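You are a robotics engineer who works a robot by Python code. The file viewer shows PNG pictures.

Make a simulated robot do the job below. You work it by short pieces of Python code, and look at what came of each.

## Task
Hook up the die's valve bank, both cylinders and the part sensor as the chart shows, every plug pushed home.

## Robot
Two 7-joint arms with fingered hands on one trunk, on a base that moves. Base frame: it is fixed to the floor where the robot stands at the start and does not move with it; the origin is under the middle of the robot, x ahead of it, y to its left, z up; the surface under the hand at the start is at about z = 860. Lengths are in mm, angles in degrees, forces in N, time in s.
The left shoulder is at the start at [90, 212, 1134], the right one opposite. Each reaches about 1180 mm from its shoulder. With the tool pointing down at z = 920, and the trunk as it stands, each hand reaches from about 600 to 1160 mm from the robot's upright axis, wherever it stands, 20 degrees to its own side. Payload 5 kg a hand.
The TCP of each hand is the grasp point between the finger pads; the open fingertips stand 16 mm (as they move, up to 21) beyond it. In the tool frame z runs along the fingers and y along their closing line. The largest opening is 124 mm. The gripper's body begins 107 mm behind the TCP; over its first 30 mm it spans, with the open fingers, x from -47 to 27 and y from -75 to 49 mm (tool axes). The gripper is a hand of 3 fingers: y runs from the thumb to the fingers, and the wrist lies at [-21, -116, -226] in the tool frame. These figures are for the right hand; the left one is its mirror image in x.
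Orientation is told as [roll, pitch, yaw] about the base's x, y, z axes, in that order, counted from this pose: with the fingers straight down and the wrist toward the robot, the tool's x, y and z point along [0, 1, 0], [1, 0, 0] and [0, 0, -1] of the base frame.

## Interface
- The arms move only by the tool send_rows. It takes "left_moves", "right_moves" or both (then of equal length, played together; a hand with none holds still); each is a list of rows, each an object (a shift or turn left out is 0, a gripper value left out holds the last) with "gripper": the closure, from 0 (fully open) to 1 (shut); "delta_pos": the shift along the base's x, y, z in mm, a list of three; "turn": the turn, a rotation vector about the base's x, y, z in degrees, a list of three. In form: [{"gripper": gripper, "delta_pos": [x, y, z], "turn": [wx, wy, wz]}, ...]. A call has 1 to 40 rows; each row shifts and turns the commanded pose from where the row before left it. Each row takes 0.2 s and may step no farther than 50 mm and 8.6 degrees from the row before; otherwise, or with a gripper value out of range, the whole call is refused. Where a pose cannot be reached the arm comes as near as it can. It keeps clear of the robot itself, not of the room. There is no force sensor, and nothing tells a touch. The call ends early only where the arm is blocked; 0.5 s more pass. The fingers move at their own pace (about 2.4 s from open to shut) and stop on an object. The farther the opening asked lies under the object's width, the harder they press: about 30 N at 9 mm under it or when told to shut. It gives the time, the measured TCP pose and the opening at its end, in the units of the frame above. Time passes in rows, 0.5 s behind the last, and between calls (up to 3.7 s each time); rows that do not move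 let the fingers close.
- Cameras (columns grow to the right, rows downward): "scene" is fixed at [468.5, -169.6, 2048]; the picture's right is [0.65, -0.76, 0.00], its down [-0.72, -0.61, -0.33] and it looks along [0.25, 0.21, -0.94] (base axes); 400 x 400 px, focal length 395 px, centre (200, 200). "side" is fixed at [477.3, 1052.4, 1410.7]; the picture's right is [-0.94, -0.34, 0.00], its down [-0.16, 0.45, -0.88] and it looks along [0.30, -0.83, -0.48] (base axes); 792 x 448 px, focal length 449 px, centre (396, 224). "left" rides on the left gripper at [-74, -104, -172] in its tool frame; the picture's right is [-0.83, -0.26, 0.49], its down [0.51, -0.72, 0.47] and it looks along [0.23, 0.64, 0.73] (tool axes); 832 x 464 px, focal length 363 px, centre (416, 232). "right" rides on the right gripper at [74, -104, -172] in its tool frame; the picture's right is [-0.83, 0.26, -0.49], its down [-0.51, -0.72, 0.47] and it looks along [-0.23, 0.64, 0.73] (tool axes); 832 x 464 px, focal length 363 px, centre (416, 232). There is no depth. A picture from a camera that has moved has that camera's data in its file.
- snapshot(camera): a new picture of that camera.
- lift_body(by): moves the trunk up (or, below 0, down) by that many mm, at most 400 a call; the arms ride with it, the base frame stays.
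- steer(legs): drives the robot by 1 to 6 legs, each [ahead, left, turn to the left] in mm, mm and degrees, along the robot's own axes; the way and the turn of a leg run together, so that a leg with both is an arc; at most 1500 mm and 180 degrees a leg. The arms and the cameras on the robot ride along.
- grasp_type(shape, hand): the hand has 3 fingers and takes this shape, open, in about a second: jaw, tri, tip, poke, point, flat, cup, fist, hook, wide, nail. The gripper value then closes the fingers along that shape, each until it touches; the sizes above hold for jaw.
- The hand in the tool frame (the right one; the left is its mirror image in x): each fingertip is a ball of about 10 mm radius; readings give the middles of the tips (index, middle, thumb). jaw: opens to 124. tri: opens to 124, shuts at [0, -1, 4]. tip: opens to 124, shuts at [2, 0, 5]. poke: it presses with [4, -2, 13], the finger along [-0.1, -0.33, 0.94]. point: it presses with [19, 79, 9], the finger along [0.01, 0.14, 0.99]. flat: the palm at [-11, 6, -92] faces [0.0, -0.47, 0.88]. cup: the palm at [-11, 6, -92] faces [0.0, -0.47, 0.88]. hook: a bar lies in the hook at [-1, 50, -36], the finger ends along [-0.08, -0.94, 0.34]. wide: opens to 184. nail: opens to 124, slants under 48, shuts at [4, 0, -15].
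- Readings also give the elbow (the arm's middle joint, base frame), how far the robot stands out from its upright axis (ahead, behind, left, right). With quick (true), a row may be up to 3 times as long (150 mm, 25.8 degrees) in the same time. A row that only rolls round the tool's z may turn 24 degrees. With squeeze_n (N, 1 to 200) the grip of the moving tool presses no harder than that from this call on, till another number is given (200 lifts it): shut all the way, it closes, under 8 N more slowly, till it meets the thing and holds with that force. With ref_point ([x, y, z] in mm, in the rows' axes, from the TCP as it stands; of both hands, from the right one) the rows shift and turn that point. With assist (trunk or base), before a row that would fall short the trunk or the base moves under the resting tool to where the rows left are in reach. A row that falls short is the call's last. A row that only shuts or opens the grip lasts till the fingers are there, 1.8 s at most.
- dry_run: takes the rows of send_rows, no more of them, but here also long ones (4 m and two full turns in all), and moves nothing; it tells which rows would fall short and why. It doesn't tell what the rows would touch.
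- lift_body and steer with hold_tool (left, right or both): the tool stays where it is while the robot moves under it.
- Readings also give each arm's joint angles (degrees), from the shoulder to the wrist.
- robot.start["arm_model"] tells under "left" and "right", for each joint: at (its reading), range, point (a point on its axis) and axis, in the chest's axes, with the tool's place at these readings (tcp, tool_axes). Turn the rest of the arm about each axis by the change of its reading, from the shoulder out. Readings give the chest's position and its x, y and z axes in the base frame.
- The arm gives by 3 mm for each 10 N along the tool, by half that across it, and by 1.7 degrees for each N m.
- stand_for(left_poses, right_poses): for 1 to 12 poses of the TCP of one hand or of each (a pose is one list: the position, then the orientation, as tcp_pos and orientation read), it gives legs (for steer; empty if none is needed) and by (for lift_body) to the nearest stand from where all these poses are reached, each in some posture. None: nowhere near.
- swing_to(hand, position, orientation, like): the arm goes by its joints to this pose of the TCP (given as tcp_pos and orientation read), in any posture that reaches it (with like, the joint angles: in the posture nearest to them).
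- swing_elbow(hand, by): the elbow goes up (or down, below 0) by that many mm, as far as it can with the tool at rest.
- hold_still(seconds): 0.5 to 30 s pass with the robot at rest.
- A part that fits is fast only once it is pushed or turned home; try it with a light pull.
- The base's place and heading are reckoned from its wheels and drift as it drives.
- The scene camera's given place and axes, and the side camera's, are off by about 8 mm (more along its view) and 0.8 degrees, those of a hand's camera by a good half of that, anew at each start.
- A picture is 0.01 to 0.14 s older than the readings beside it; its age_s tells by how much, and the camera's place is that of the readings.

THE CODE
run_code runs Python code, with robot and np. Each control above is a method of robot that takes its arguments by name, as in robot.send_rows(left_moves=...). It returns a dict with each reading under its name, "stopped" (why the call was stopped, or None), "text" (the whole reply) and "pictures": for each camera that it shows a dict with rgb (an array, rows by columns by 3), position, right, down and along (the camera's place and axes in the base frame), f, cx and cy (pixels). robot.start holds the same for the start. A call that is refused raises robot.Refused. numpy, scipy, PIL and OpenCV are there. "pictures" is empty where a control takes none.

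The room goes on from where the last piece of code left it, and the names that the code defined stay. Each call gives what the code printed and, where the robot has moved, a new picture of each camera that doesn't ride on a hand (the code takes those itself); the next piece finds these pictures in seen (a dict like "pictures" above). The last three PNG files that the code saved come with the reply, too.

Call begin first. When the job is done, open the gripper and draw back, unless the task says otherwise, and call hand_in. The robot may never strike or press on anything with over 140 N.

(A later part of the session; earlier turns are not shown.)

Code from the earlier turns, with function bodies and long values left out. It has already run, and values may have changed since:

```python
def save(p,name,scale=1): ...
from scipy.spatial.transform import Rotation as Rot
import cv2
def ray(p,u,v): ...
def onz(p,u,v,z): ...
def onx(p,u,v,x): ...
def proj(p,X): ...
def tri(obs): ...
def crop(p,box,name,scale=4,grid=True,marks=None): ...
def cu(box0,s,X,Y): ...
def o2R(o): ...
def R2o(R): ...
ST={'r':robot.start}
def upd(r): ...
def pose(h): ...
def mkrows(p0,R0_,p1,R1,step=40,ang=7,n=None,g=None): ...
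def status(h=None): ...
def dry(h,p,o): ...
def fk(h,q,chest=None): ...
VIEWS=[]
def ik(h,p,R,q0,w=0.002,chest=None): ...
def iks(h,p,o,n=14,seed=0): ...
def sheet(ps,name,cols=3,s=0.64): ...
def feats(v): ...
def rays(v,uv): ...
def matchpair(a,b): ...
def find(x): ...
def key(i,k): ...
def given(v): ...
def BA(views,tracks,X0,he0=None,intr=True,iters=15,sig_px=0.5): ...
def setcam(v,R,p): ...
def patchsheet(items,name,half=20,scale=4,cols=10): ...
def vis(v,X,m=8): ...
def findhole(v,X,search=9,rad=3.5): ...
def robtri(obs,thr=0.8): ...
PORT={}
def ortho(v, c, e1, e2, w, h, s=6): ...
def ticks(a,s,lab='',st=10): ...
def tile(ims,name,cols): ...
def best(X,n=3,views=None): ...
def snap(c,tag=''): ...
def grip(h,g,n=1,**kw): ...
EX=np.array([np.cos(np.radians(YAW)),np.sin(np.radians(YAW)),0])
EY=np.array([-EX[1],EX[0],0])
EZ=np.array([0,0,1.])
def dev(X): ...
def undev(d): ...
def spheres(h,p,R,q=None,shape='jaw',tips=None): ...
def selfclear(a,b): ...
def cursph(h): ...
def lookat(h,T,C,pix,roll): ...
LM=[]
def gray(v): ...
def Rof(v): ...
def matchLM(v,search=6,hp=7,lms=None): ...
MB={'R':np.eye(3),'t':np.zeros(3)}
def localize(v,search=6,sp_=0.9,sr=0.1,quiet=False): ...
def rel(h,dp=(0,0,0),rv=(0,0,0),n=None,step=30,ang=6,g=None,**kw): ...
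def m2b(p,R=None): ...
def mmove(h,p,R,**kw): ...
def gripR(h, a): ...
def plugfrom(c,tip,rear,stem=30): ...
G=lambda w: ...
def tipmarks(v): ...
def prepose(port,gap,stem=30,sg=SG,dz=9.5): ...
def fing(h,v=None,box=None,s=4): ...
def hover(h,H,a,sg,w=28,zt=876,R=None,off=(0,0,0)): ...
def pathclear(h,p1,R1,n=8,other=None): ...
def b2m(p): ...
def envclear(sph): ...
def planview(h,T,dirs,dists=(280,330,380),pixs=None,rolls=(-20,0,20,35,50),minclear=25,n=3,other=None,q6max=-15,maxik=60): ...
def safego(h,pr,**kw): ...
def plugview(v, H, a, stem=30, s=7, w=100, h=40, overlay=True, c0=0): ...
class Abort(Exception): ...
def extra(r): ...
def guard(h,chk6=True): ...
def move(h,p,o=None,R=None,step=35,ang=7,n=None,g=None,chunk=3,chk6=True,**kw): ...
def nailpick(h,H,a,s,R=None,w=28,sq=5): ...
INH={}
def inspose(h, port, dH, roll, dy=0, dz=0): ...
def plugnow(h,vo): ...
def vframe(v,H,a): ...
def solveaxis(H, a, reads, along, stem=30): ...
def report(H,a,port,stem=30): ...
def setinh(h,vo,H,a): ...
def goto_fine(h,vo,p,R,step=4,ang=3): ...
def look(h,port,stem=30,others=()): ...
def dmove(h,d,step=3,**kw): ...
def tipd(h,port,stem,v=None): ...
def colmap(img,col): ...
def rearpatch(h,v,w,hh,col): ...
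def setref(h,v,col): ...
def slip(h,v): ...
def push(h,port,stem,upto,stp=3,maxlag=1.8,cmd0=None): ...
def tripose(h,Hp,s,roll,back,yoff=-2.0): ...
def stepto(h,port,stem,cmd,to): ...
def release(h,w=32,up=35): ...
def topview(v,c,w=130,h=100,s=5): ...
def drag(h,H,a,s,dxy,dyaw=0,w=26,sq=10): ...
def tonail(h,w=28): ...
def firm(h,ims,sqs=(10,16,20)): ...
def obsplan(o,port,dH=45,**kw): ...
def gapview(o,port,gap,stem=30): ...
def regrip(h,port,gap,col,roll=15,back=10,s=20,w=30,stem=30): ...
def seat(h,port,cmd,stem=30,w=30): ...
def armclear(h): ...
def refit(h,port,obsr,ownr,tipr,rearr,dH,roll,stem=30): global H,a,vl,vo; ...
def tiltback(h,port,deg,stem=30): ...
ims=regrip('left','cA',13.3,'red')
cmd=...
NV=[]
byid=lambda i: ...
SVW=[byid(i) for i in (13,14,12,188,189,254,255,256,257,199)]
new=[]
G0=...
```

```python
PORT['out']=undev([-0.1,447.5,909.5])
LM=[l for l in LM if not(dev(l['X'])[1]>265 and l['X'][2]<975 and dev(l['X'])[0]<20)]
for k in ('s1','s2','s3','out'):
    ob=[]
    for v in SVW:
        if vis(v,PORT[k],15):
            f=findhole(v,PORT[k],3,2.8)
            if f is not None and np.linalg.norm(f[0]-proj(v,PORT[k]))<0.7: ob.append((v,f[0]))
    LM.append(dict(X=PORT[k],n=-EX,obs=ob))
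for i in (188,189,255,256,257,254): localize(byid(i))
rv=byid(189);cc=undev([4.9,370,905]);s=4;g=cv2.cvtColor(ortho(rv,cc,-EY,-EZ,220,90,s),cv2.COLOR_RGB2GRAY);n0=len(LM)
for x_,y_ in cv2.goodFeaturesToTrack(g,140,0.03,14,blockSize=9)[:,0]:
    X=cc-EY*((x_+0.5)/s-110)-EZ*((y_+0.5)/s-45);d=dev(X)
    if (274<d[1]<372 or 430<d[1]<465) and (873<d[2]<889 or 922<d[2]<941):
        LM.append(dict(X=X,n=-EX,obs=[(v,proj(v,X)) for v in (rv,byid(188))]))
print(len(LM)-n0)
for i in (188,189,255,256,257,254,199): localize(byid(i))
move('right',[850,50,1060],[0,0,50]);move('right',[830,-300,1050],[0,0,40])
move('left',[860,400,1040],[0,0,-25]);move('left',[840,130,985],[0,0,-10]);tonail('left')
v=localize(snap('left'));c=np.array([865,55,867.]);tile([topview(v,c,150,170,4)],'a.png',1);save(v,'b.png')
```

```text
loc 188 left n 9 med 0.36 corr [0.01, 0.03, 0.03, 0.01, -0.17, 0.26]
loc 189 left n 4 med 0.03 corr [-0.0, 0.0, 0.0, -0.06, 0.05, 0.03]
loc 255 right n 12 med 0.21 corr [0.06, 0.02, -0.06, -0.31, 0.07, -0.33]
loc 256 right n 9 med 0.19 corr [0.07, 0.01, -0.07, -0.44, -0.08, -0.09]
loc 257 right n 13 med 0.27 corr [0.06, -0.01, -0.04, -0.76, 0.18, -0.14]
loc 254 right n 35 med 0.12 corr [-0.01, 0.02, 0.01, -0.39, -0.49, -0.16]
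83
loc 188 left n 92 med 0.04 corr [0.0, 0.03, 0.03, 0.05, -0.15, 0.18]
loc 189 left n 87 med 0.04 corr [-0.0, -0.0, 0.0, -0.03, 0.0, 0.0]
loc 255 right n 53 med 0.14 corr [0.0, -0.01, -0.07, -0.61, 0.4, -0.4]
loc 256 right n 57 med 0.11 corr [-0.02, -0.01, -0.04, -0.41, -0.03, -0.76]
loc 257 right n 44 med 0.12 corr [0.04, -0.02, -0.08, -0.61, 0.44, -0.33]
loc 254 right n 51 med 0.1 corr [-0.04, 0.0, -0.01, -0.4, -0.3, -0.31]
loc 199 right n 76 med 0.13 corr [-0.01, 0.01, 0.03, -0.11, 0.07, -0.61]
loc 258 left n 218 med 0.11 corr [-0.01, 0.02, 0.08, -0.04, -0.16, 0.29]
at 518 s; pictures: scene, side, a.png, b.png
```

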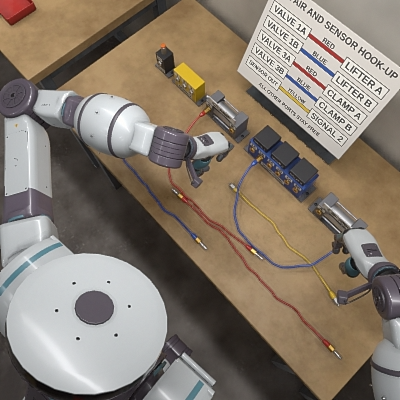

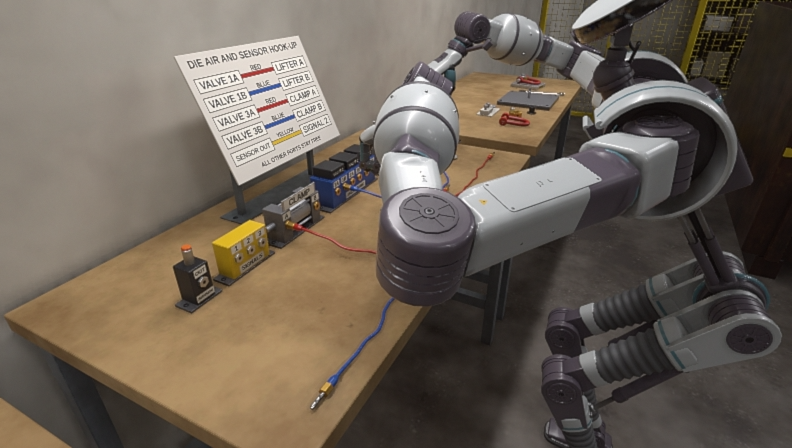

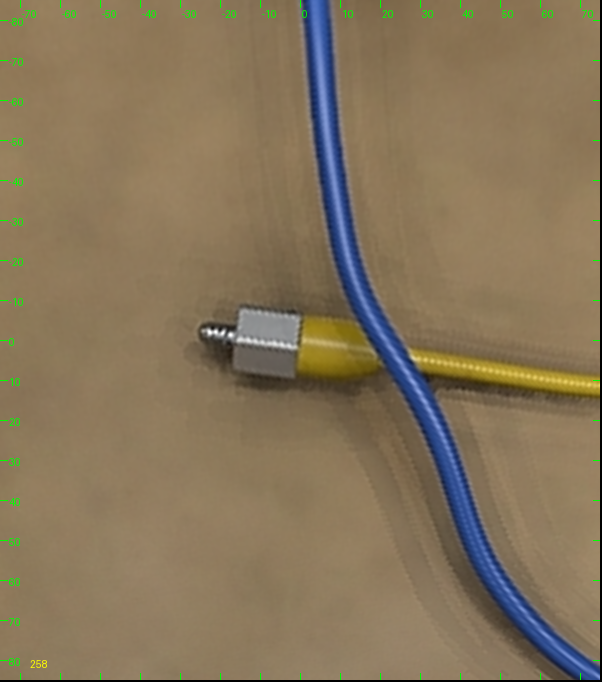

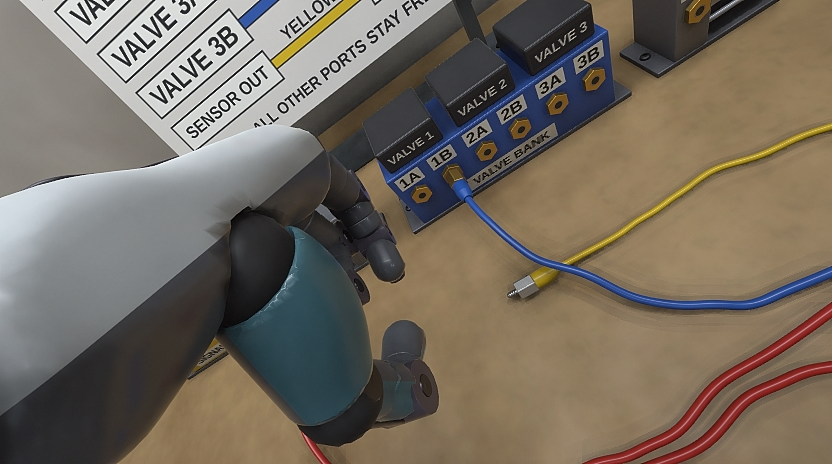

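```python
H,a=plugfrom(c,(-25.5,-2.3),(19.5,3.3),stem=9)
drag('left',H,a,4,(12,115),0)
move('left',[850,230,985],[0,0,-10]);tonail('left')
v=localize(snap('left'));c=np.array([878,170,867.]);tile([topview(v,c,150,170,4)],'a.png',1)
```

```text
len 45.3 H [866.2  71.4 867. ] dir 82.9
loc 259 left n 137 med 0.21 corr [-0.04, 0.14, 0.0, -0.13, -0.15, -0.43]
drag grip 6.6
loc 260 left n 117 med 0.17 corr [0.06, 0.03, 0.02, 0.0, -0.36, -0.18]
at 540 s; pictures: scene, side, a.png
```

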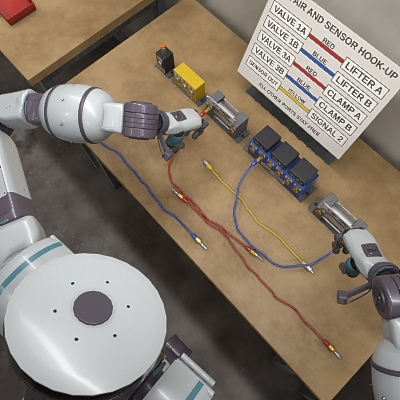

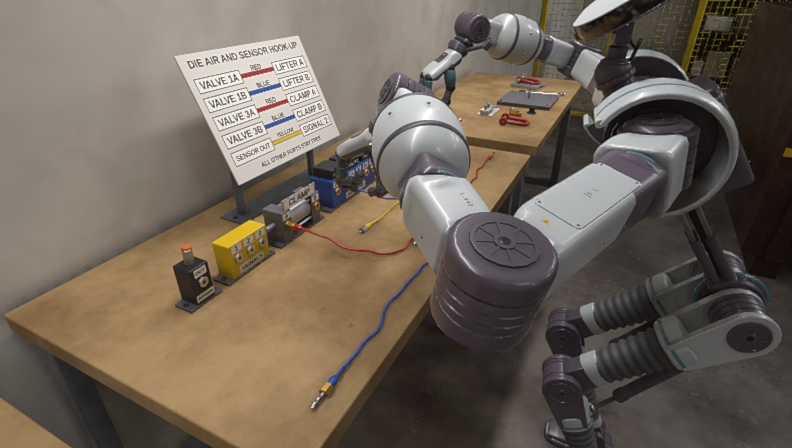

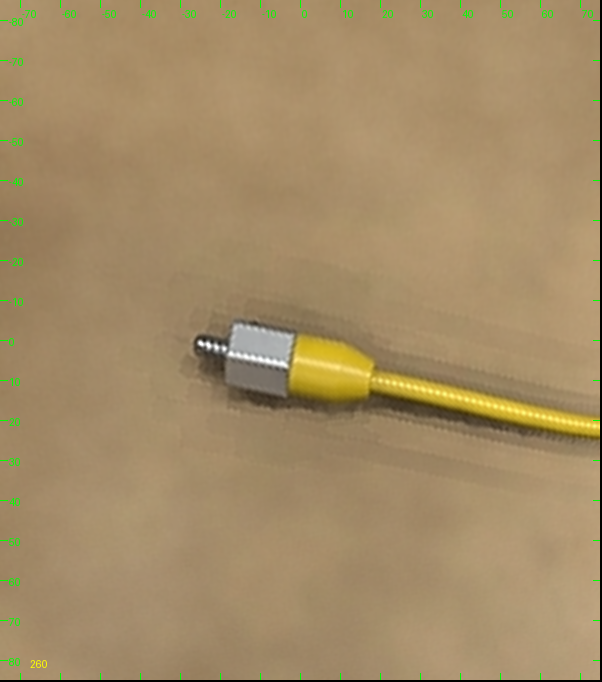

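```python
INH['left']=(np.array([22,-2.4,-12.2]),np.array([0.98,0,-0.2]))
INH['right']=(np.array([-22,-2.4,-12.2]),np.array([-0.98,0,-0.2]))
cp=np.array(ST['r']['chest position']);cR=np.array(ST['r']['chest axes']).T
for sh in ([0,0,0],[60,150,0],[80,250,0]):
    print('base shift',sh)
    for h,port,q0 in (('left','out',[110,55,-78,72,145,-88,-78]),('right','s2',[120,10,-80,80,100,-50,-30])):
        for roll in (25,):
            p,R=inspose(h,port,0,roll);q,e=ik(h,p,R,np.array(q0,float),chest=(cp+sh,cR));print(' ',h,roll,q.round(),round(e,2),fk(h,q,(cp+sh,cR))[2][[3,5]].round().tolist())
p,R=inspose('left','out',0,25);print(robot.stand_for(left_poses=[p.tolist()+R2o(R).tolist()])['text'])
p,R=inspose('right','s2',0,25);print(robot.stand_for(right_poses=[p.tolist()+R2o(R).tolist()])['text'])
```

```text
base shift [0, 0, 0]
  left 25 [ 123.   44. -112.   26.  162. -113. -108.] 5.85 [[677.0, 520.0, 1124.0], [1077.0, 700.0, 1061.0]]
  right 25 [107.  -5. -72.  54. 111. -49. -41.] 0.0 [[767.0, -134.0, 1020.0], [1043.0, 211.0, 1051.0]]
base shift [60, 150, 0]
  left 25 [110.  55. -78.  63. 145. -98. -86.] 0.0 [[666.0, 733.0, 1076.0], [1108.0, 714.0, 1051.0]]
  right 25 [105.  17. -75.  84. 110. -45. -32.] 0.0 [[817.0, -167.0, 1004.0], [1043.0, 211.0, 1051.0]]
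base shift [80, 250, 0]
  left 25 [109.  55. -78.  77. 145. -87. -79.] 0.0 [[682.0, 835.0, 1071.0], [1108.0, 714.0, 1051.0]]
  right 25 [104.  28. -73.  94. 113. -46. -34.] 0.0 [[804.0, -159.0, 1001.0], [1043.0, 211.0, 1051.0]]
legs: [[225.0, 75.0, 0.0]]
by: 0.0
legs: [[75.0, 75.0, 0.0]]
by: -100.0
at 540 s; pictures: scene, side
```

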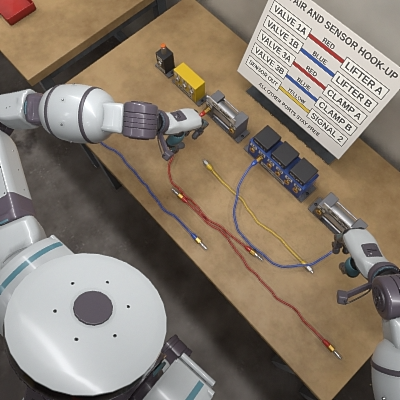

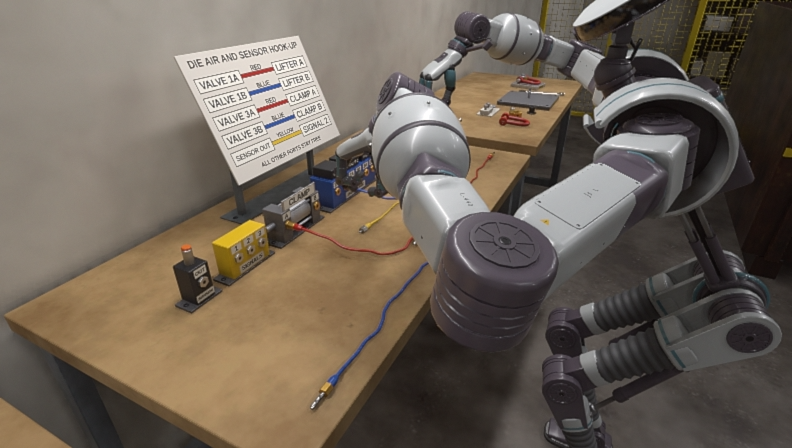

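```python
H,a=plugfrom(c,(-26.5,0.8),(18.3,9.5),stem=9);HY,aY=H,a
sh=np.array([75,270,0]);q,e=ik('left',np.r_[(H-a*22)[:2],855],gripR('left',a),np.array([110,45,-60,130,60,-100,70.]),chest=(cp+sh,cR));print(q,e,fk('left',q,(cp+sh,cR))[2][3])
move('left',[800,230,1040],[0,0,-25]);move('right',[790,-300,1060],[0,0,40])
r=upd(robot.steer(legs=[[75,270,0]]));print(extra(r));status()
def register(views):
    # planar map<-base from localised views
    A=[];B=[];dy=[]
    for v in views:
        A.append(v['prior'][1]);B.append(v['position']);dy.append(Rot.from_matrix(Rof(v)@v['prior'][0].T).as_rotvec())
    rv=np.mean(dy,0);R=Rot.from_rotvec([0,0,rv[2]]).as_matrix();t=np.mean([b-R@a_ for a_,b in zip(A,B)],0)
    MB['R']=R;MB['t']=t;print('rot',np.round(np.degrees(rv),2).tolist(),'shift at hand',np.round(np.mean(np.array(B)-A,0),1).tolist())
vs=[snap('left'),snap('right')]
for v in vs: localize(v,search=14,sp_=8,sr=0.6)
sheet(vs,'a.png',2,0.7)
```

```text
len 45.6 H [875.4 187.4 867. ] dir 79.0
[ 101.8   23.1  -78.   127.9   38.  -101.4   81.1] 0.00020387090446458587 [808.5 637.4 978.9]
[]
left [875.7, 504.4, 1039.6] [0.2, 0.0, -25.2] w 27.7 q [119.2, 73.1, -64.6, 134.2, 81.9, -76.1, 37.1] elbow [558.5, 928.9, 1136.0]
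right [866.5, -25.7, 1059.6] [-0.3, 0.1, 40.0] w 18.9 q [127.2, 81.7, -71.6, 128.3, 98.5, -70.2, 8.9] elbow [489.7, -404.3, 1148.7]
t 545.2 base [295.2, 272.4, -0.1] chest [368.5, 270.9, 1145.8]
loc 261 left n 70 med 0.09 corr [-0.13, 0.07, -0.11, 0.38, -3.04, -0.01]
loc 262 right n 162 med 0.1 corr [0.06, -0.02, -0.09, -1.25, -2.76, 0.65]
at 545 s; pictures: scene, side, a.png
```

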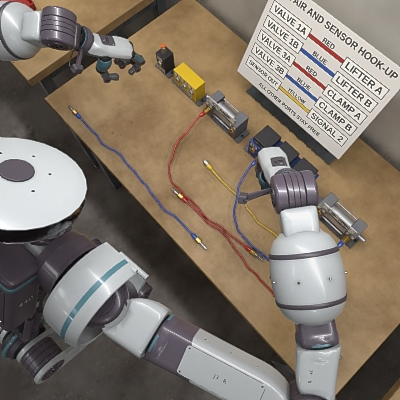

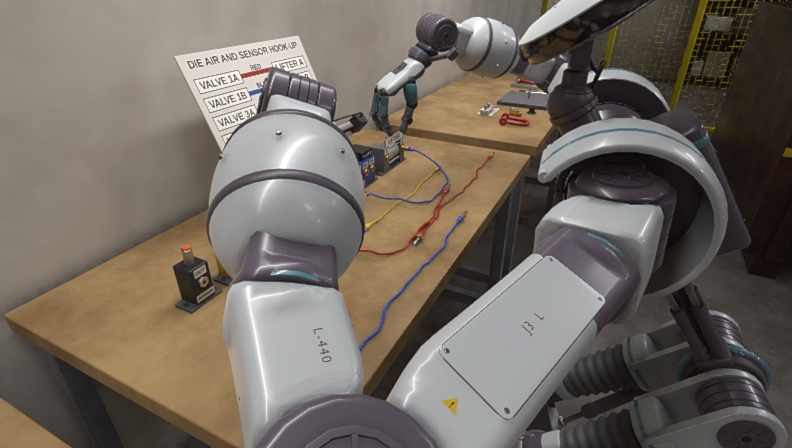

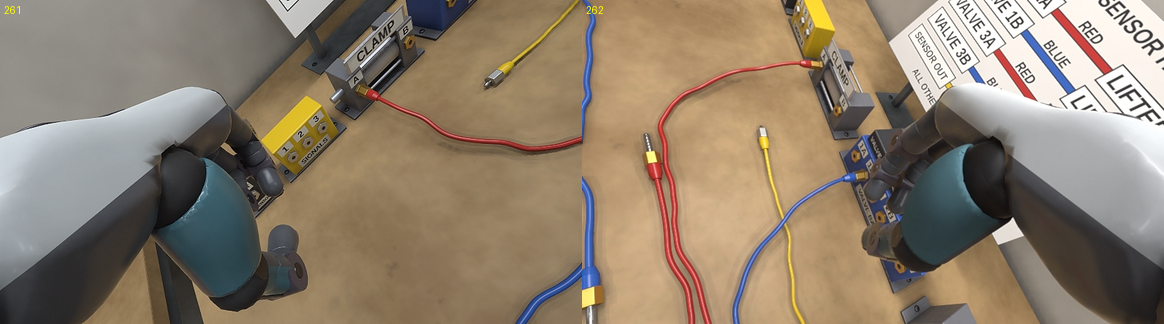

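```python
register(vs)
move('right',[870,-120,1070],[0,0,45])
move('left',[850,260,1000],[0,0,-12]);upd(robot.swing_elbow(hand='left',by=40));status('left')
ims=nailpick('left',HY,aY,26);firm('left',ims);status('left')
```

```text
rot [-0.04, 0.03, -0.1] shift at hand [-0.4, -2.9, 0.3]
left [849.3, 260.8, 999.1] [-0.1, 0.0, -12.2] w 27.7 q [128.7, 37.0, -80.5, 136.7, 64.8, -93.4, 85.4] elbow [788.2, 743.1, 1174.7]
t 550.3 base [295.3, 272.8, -0.1] chest [368.7, 272.9, 1146.3]
loc 263 left n 39 med 0.48 corr [-0.01, -0.0, 0.09, 0.66, 0.77, -0.92]
hover [ 0.1 -0.2 23. ] [-0.  -0.1  0.2] 27.7
last [-0.4  0.3 -4.5]
 t 555.8 tcp [871.4 165.6 855.6] read [871.1, 168.0, 856.0] w 28.4 [[-5.4, 24.0, -14.4], [13.4, -4.3, -56.8], [-2.8, -24.8, -16.4]]
 t 557.7 tcp [871.2 165.9 854.5] read [871.4, 168.0, 854.4] w 12.4 [[-5.7, 13.6, -15.0], [13.1, -3.5, -66.6], [-2.9, -17.5, -17.0]]
 t 558.7 tcp [871.4 166.  867.9] read [872.0, 169.3, 868.8] w 11.8 [[-5.7, 13.6, -15.0], [13.0, -3.4, -68.5], [-2.9, -17.5, -17.0]]
 t 563.9 tcp [871.4 166.  867.6] read [871.9, 169.2, 868.5] w 4.2 [[-5.1, 10.4, -13.8], [12.8, -3.0, -70.3], [-2.6, -16.0, -16.5]]
left [871.9, 169.2, 868.5] [-0.1, -0.1, -10.7] w 4.2 q [119.1, 24.3, -92.1, 128.3, 47.3, -91.5, 92.9] elbow [834.5, 647.7, 1102.3]
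t 563.9 base [295.3, 272.8, -0.1] chest [367.3, 273.6, 1147.9]
at 564 s; pictures: scene, side, a.png
```

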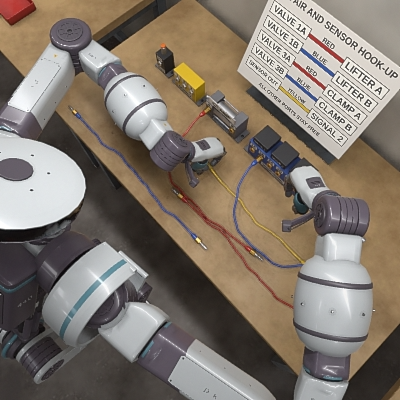

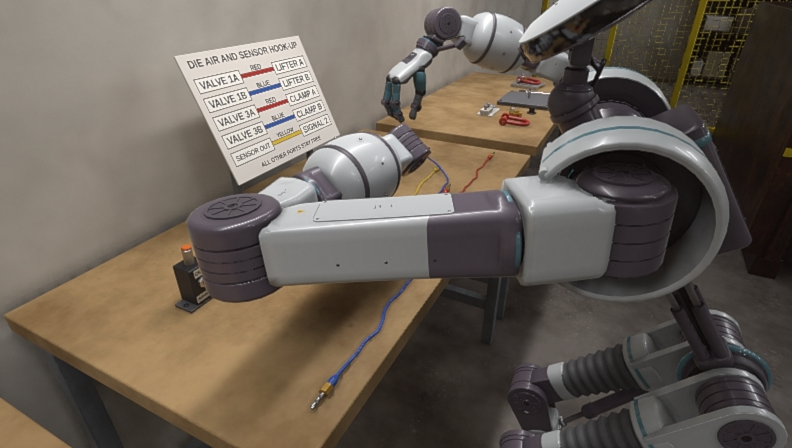

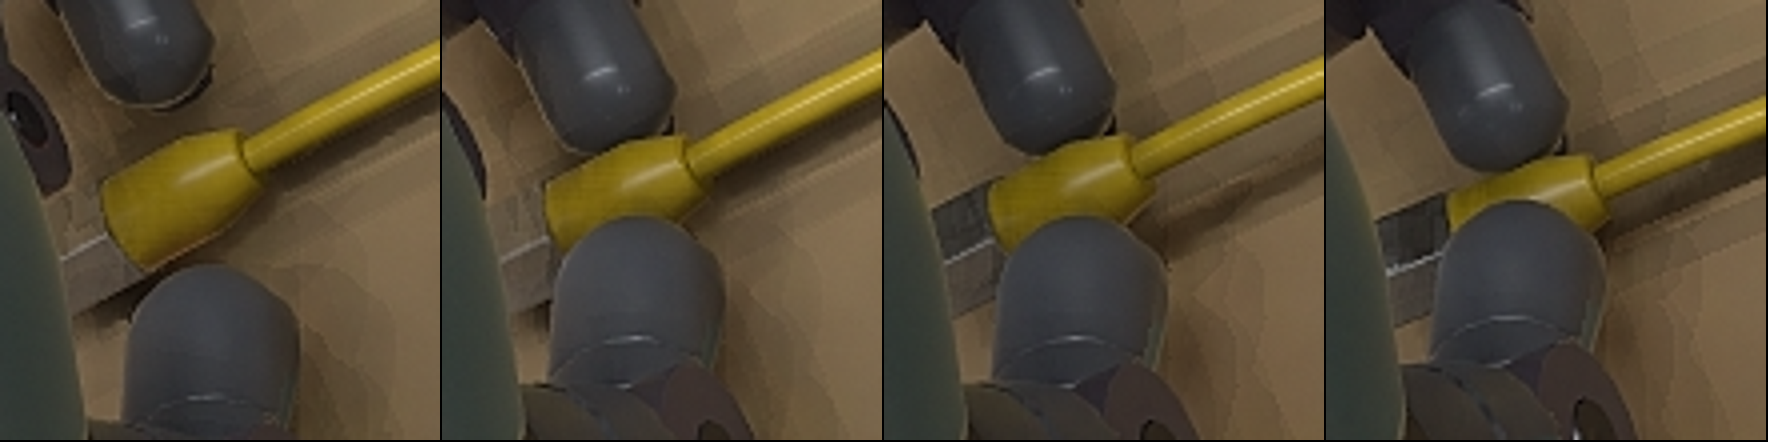

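```python
def scene(box=(60,30,360,330),s=2): return crop(robot.snapshot(camera='scene')['pictures']['scene'],box,None,s,False)
rel('left',[8,40,18],n=6);ims=[scene()]
rel('left',[6,25,40],n=6);rel('left',[10,70,0],n=9);ims.append(scene());print(ST['r']['left_gripper_width'])
v=localize(snap('right'));save(v,'b.png');tile(ims,'a.png',2)
```

```text
5.0
loc 269 right n 221 med 0.14 corr [0.02, -0.01, 0.06, 0.82, 0.52, -0.6]
at 570 s; pictures: scene, side, b.png, a.png
```

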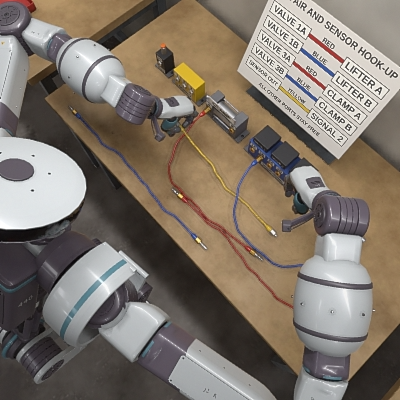

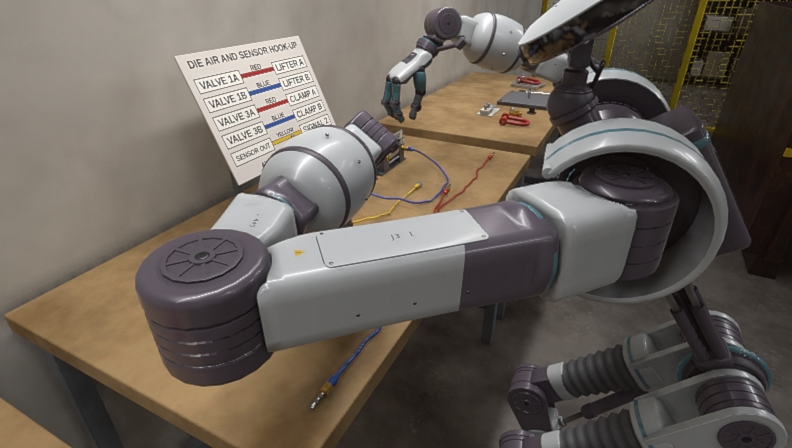

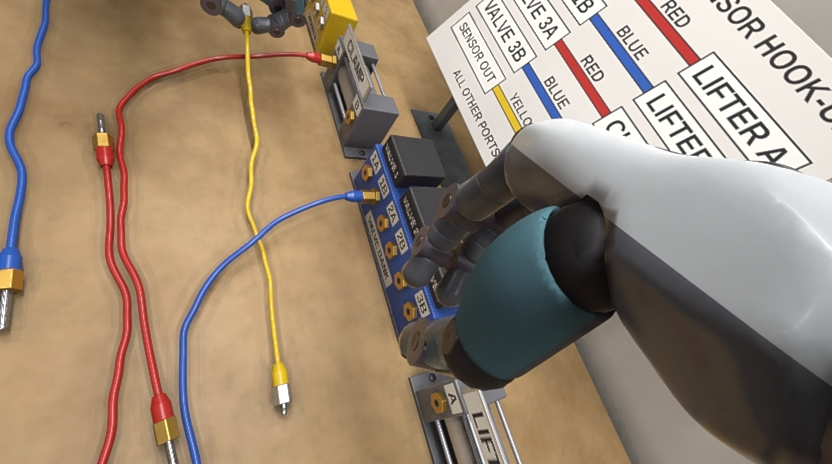

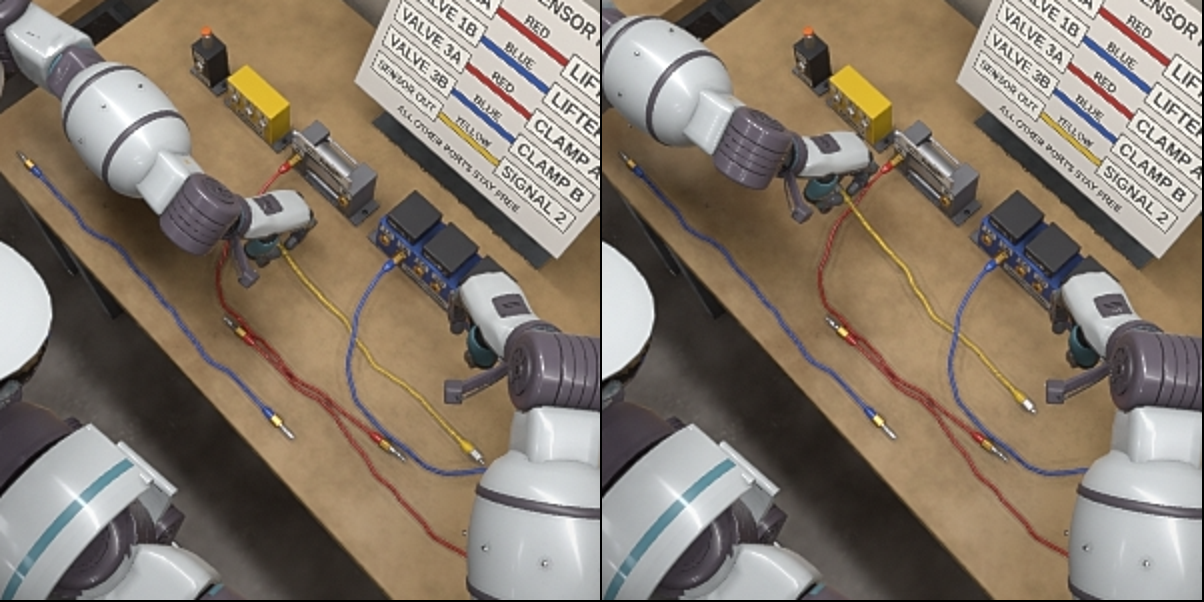

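```python
mmove('left',[915,450,920],o2R([0,0,-12]),step=10,ang=4);ims=[scene()]
mmove('left',[935,575,905],o2R([0,0,-25]),step=10,ang=4);ims.append(scene());print(ST['r']['left_gripper_width'])
mmove('left',undev([-85,455,900]),o2R([0,0,-92]),step=8,ang=4)
mmove('left',*inspose('left','out',32,25),step=8,ang=4);tile(ims+[fing('left')],'a.png',3);status()
c1=obsplan('right','out',dH=25,dirs=[(75,35),(80,35),(80,30),(75,30),(85,35),(80,25)],rolls=(10,20,30,40))
```

```text
4.1
 t 584.5 tcp [984.4 533.8 904.6] read [985.1, 536.0, 905.0] w 4.9 [[-6.2, 11.5, -13.8], [12.8, -3.0, -70.3], [-5.5, -15.8, -15.4]]
left [985.1, 536.0, 905.0] [-11.4, -24.9, -97.8] w 4.9 q [109.0, 58.2, -78.6, 83.3, 145.4, -83.3, -77.3] elbow [660.1, 869.8, 1070.4]
right [869.4, -118.0, 1070.3] [0.1, -0.2, 45.0] w 18.9 q [128.0, 88.0, -73.0, 119.6, 108.5, -71.9, -11.5] elbow [436.6, -414.6, 1151.3]
t 584.5 base [295.3, 272.8, -0.1] chest [368.3, 271.8, 1147.6]
0 (80, 35, 330, (271, 200), 40) [1080.  420. 1026.] [-29. -18.  93.] [119.  31. -78. 101.  83. -39. -26.] [36. 72.] path (36, 72, np.float64(0.0))
1 (85, 35, 330, (271, 200), 40) [1090.  426. 1026.] [-29. -18.  98.] [118.  29. -76.  97.  92. -40. -39.] [36. 71.] path (36, 71, np.float64(0.0))
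2 (75, 35, 330, (271, 200), 40) [1070.  415. 1026.] [-29. -18.  88.] [119.  31. -77. 105.  72. -41. -14.] [36. 72.] path (36, 72, np.float64(0.0))
3 (75, 35, 330, (151, 200), 40) [1099.  373. 1033.] [-18. -30.  63.] [110.  35. -69. 109.  50. -43.  18.] [ 39. 132.] path (39, 132, np.float64(0.0))
at 585 s; pictures: scene, side, a.png
```

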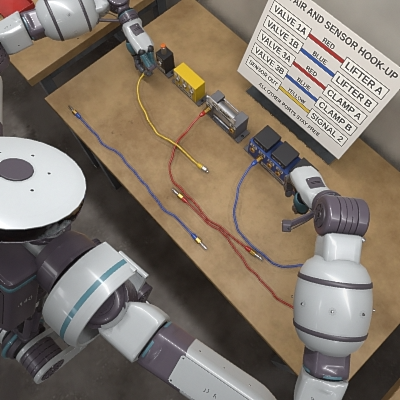

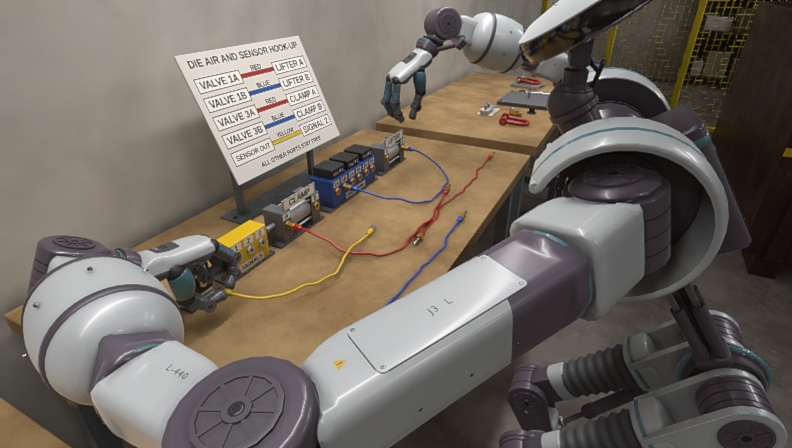

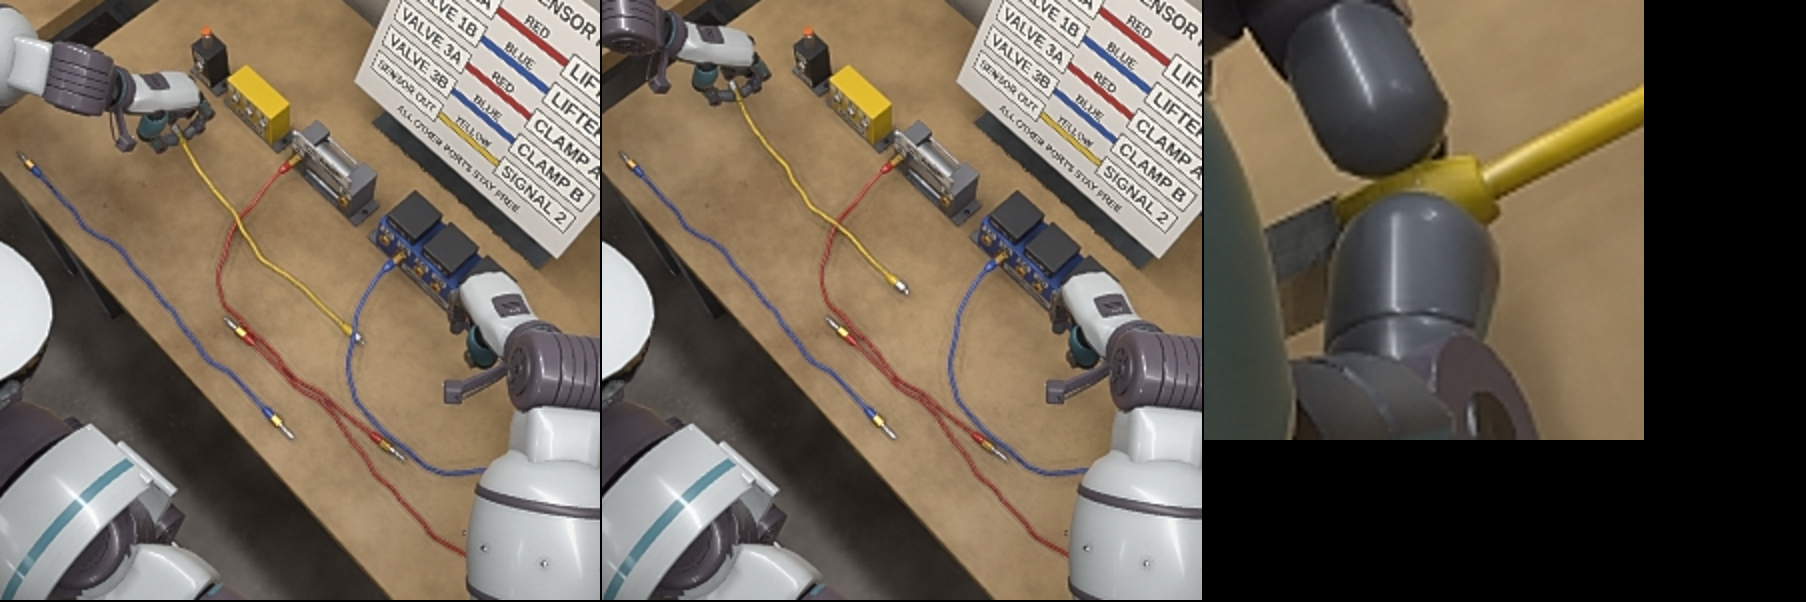

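```python
move('right',[920,200,1070],[-10,-8,65])
print(pathclear('right',*c1[2]))
safego('right',c1[2]);status('right');print(armclear('right'))
vl,vo,H,a=look('left','out',9);save(vl,'b.png')
```

```text
(36, 73, np.float64(0.0), array([119.,  31., -77., 105.,  73., -42., -14.]))
right [1070.8, 414.1, 1025.8] [-29.7, -17.9, 87.6] w 18.9 q [118.3, 31.3, -76.7, 105.2, 71.9, -41.4, -14.1] elbow [811.7, -155.7, 1102.3]
t 593.5 base [295.2, 272.7, -0.1] chest [367.4, 271.8, 1145.9]
[160, 132, 159, 131, 108, 161, 109, 112, 138, 173]
loc 271 right n 39 med 0.07 corr [0.12, 0.04, 0.08, -1.01, 1.2, -0.76]
loc 272 left n 13 med 0.28 corr [0.03, 0.02, 0.04, 0.28, 0.22, -0.33]
tip rel. port (d,left,up) [-23.76, 0.28, 1.67] yaw -0.4 pitch-up 0.2
w 5.0
at 594 s; pictures: scene, side, a.png, b.png
```

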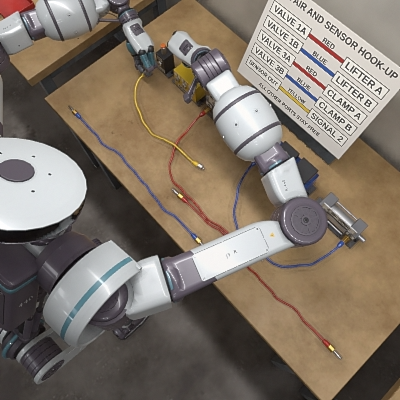

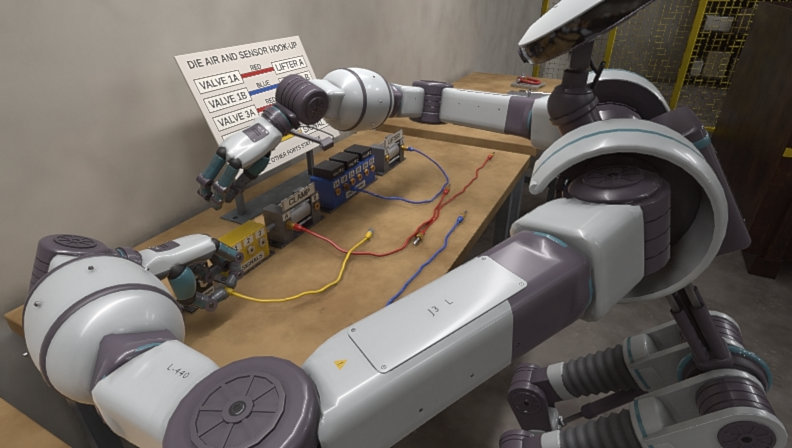

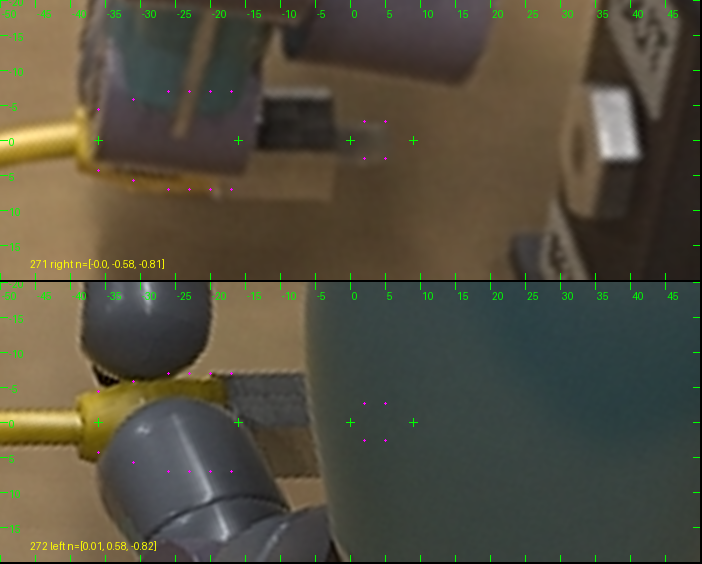

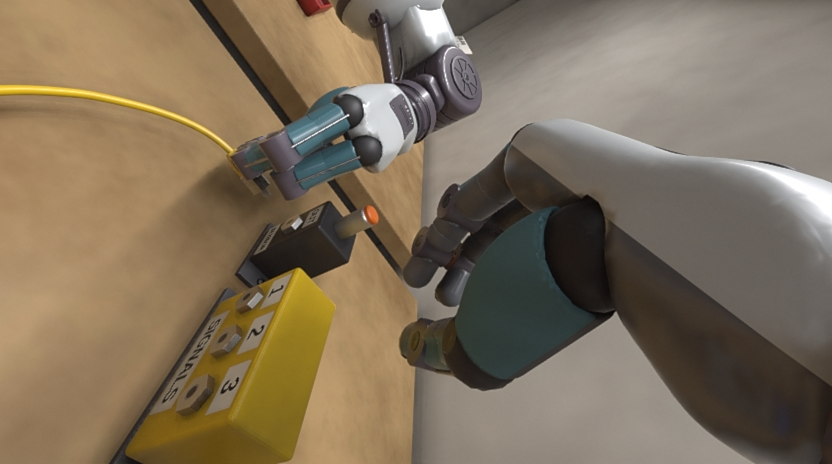

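```python
def intool(vobs,vown,u,v_,x):
    o,d=ray(vobs,u,v_);o=vown['mR'].T@(o-vown['mtcp']);d=vown['mR'].T@d
    return o+d*(x-o[0])/d[0]
for x in (-1,-3):
    print('mid DIP',intool(VIEWS[91],VIEWS[92],*cu((330,20),6,314,233),x),intool(VIEWS[220],VIEWS[221],*cu((170,100),3,350,522),-x))
print('idx PIP',intool(VIEWS[91],VIEWS[92],*cu((330,20),6,274,340),17),'idx DIP',intool(VIEWS[91],VIEWS[92],*cu((330,20),6,465,404),17))
p,R=vo['mtcp'],vo['mR']
im=ticks(ortho(vl,p+R@[10,45,-45],R@[1,0,0],R@[0,0,1],90,110,6),6,'plane y=45, centre x=10 z=-45',st=5)
tile([im,crop(vl,(215,105,385,235),None,5,False)],'a.png',2);print(R.T@(vl['position']-p))
```

```text
mid DIP [ -1.    0.8 -49.5] [  1.  -0. -49.]
mid DIP [ -3.   -2.2 -49.8] [  3.   -3.6 -49. ]
idx PIP [ 17.   51.3 -41.5] idx DIP [ 17.   34.7 -17.1]
[-48.4 312.7 -57.8]
at 594 s; pictures: a.png
```

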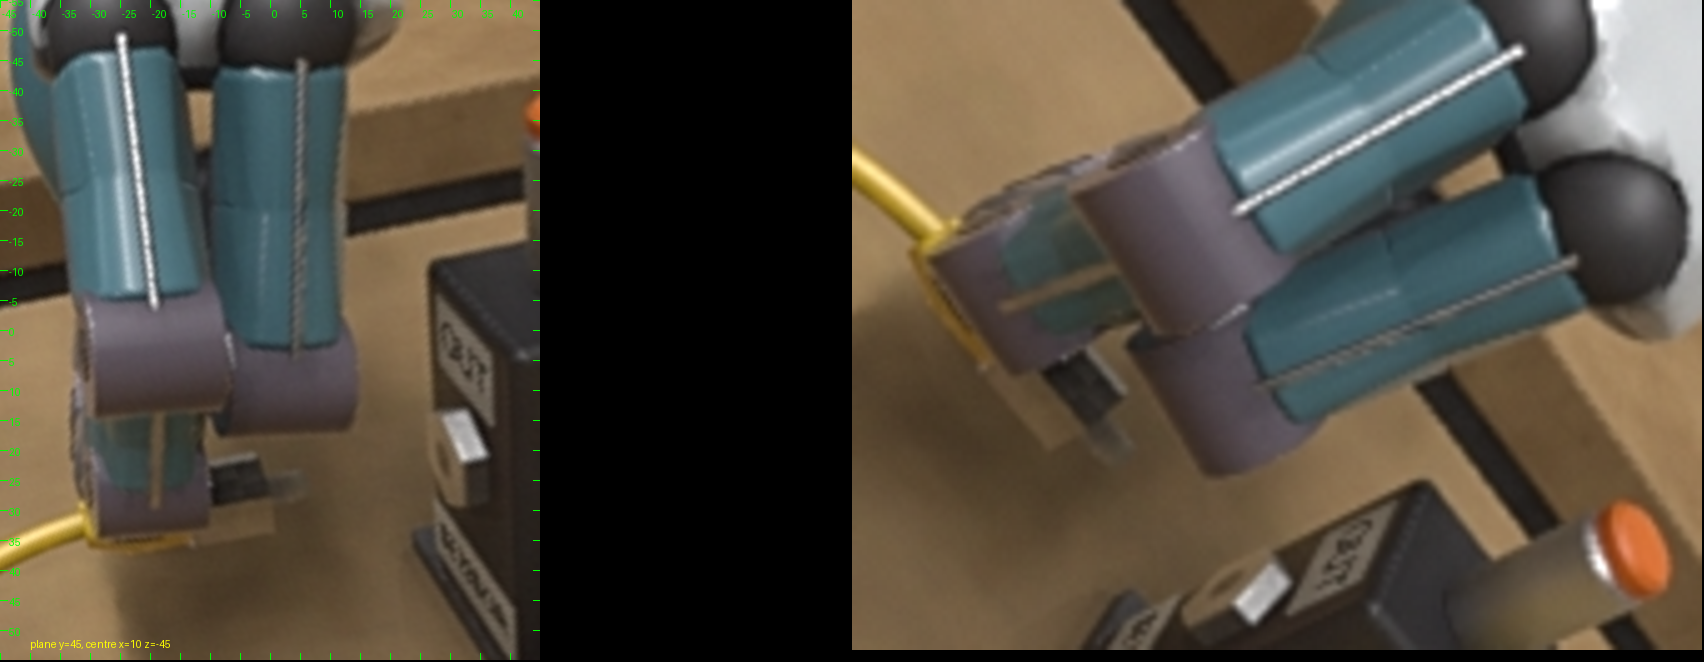

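```python
H2,a2=solveaxis(H,a,[(vl,[(2,0.5),(-5,0.65),(-38.5,0.2)]),(vo,[(-38.7,0.6),(-8,0.35)])],[(vl,6.1,0.5,9),(vo,-38.7,0.6,-36)])
report(H2,a2,'out',9);setinh('left',vo,H2,a2)
def tilted(h,port,dH,roll,deg,stem):
    p,R=inspose(h,port,dH,roll);tip=PORT[port]-EX*(dH-stem);Q=Rot.from_rotvec(EY*np.radians(-deg)).as_matrix()
    return tip+Q@(p-tip),Q@R
goto_fine('left',vo,*tilted('left','out',14,25,4,9))
vl,vo,H,a=look('left','out',9)
```

```text
along [-2.9 -2.7]
tip rel. port (d,left,up) [-26.56, -0.05, 1.12] yaw -1.2 pitch-up 0.2
in hand [19.37, -2.43, -11.08] [0.981, 0.013, -0.193]
loc 273 right n 38 med 0.06 corr [0.02, 0.05, -0.01, -1.03, 1.05, -0.82]
loc 274 left n 16 med 0.23 corr [-0.01, 0.04, 0.01, -0.26, -0.1, 0.02]
tip rel. port (d,left,up) [-5.96, 0.41, -0.92] yaw -0.1 pitch-up 4.2
w 5.0
at 595 s; pictures: scene, side, a.png
```

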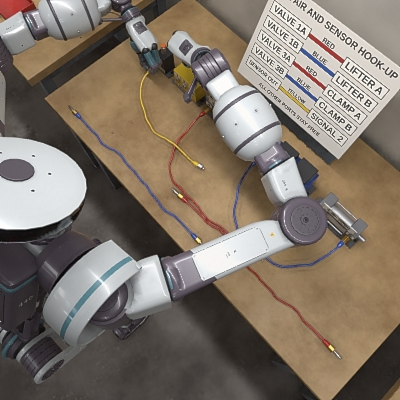

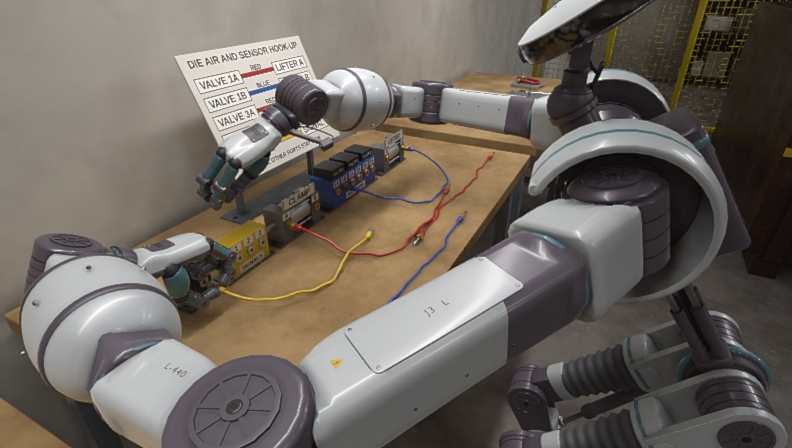

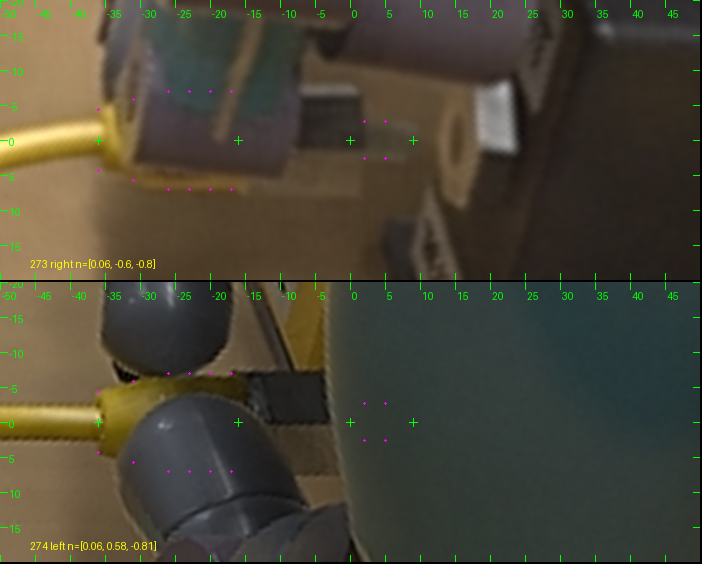

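```python
setref('left',vo,'yellow')
dmove('left',[4,-0.4,0.95]);t,v=tipd('left','out',9);print(t)
if np.hypot(t[1],t[2]-0.1)>0.45:
    dmove('left',[0.5,-t[1]*0.8,(0.1-t[2])*0.8]);t,v=tipd('left','out',9);print(t)
cmd=push('left','out',9,5.5,stp=1.5,maxlag=2.5)
vl,vo,H,a=look('left','out',9);crop(vl,(215,125,345,255),'b.png',5,False)
```

```text
[-2.  -0.2 -0.3]
[-1.4  0.6 -0.3]
cmd 0.1 hand [0.5, 0.0, 0.1] slip [-0.2, -0.2] plug 0.2 w 4.8
cmd 1.6 hand [1.4, -0.5, 0.3] slip [-0.2, -0.2] plug 1.1 w 4.8
cmd 3.1 hand [2.4, -0.4, -0.2] slip [-0.2, -0.2] plug 2.1 w 4.8
cmd 4.6 hand [2.8, 0.4, 0.3] slip [-0.2, -0.2] plug 2.5 w 4.8
cmd 5.5 hand [4.8, -1.7, 0.1] slip [-0.5, -0.2] plug 4.3 w 3.2
loc 283 right n 40 med 0.08 corr [0.06, 0.02, 0.01, -0.73, 0.56, -1.07]
loc 284 left n 16 med 0.28 corr [-0.03, 0.01, 0.03, 0.1, 0.22, 0.03]
tip rel. port (d,left,up) [4.92, -1.41, 0.09] yaw -0.3 pitch-up 4.1
w 3.2
at 600 s; pictures: scene, side, a.png, b.png
```

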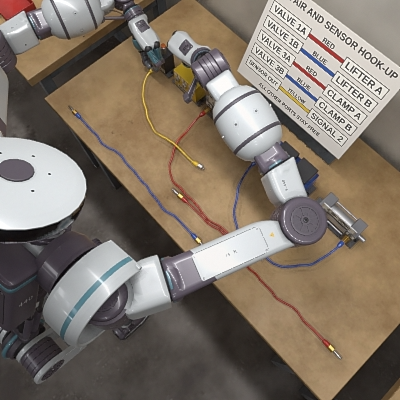

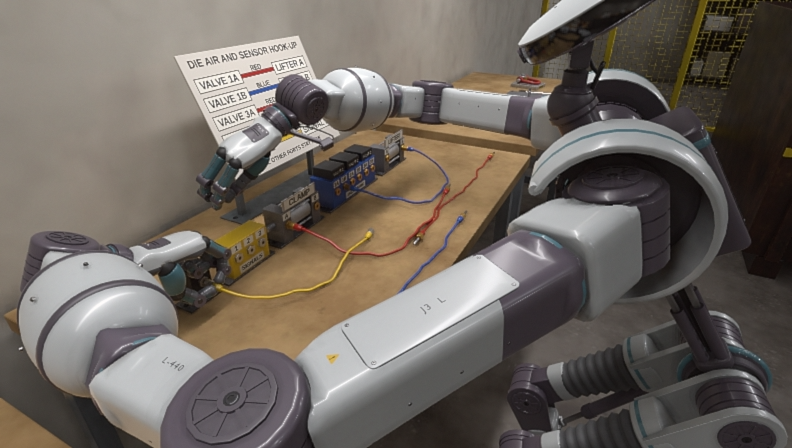

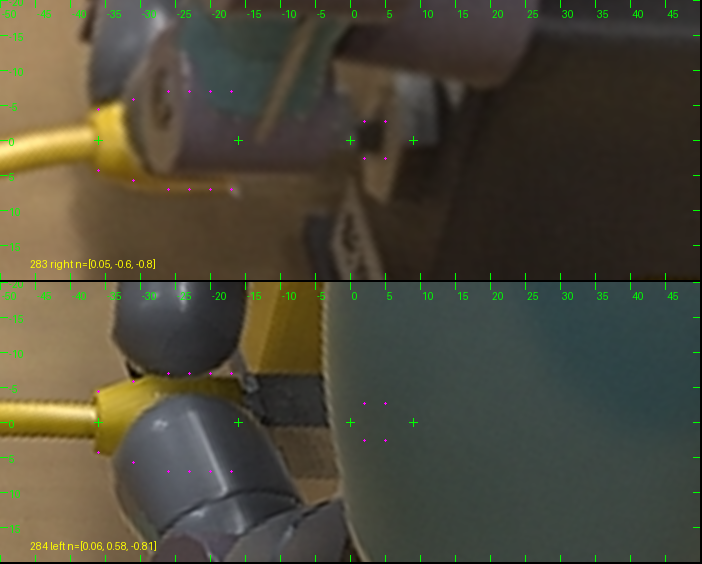

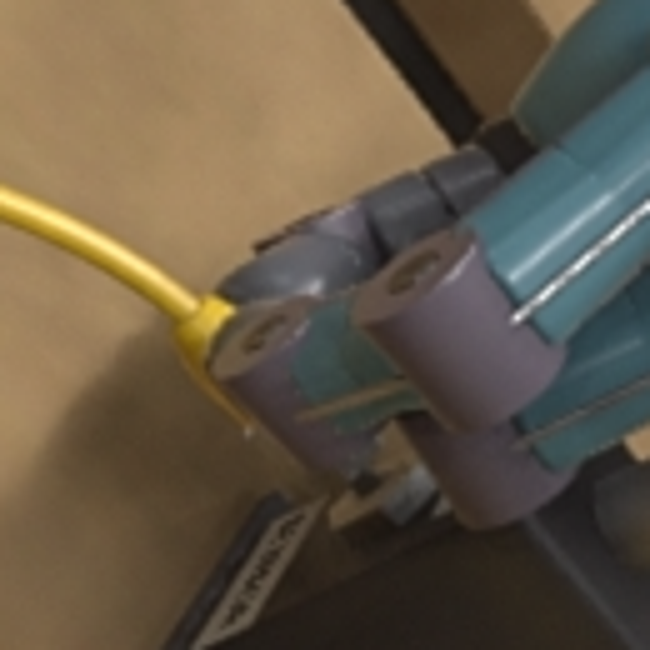

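```python
dmove('left',[-0.5,0.8,1.0]);cmd-=0.5
tiltback('left','out',5,9);t,v=tipd('left','out',9);print(t,slip('left',v),ST['r']['left_gripper_width'])
cmd=push('left','out',9,9.5,stp=1.5,maxlag=3.0,cmd0=cmd)
vl,vo,H,a=look('left','out',9);crop(vl,(215,125,345,255),'b.png',5,False)
```

```text
[5.2 1.2 0.6] [-1.5  1.1] 3.2
cmd 6.5 hand [5.4, 2.6, 0.7] slip [-1.6, 1.4] plug 3.8 w 3.7
cmd 8.0 hand [5.6, 2.5, 0.8] slip [-1.6, 1.2] plug 4.0 w 3.7
loc 290 right n 38 med 0.07 corr [0.05, 0.01, 0.05, -0.53, 0.49, -0.85]
loc 291 left n 10 med 0.1 corr [0.03, 0.03, 0.03, 0.19, 0.18, -0.44]
tip rel. port (d,left,up) [5.56, 2.49, 0.83] yaw 0.1 pitch-up 3.8
w 3.7
at 603 s; pictures: scene, side, a.png, b.png
```

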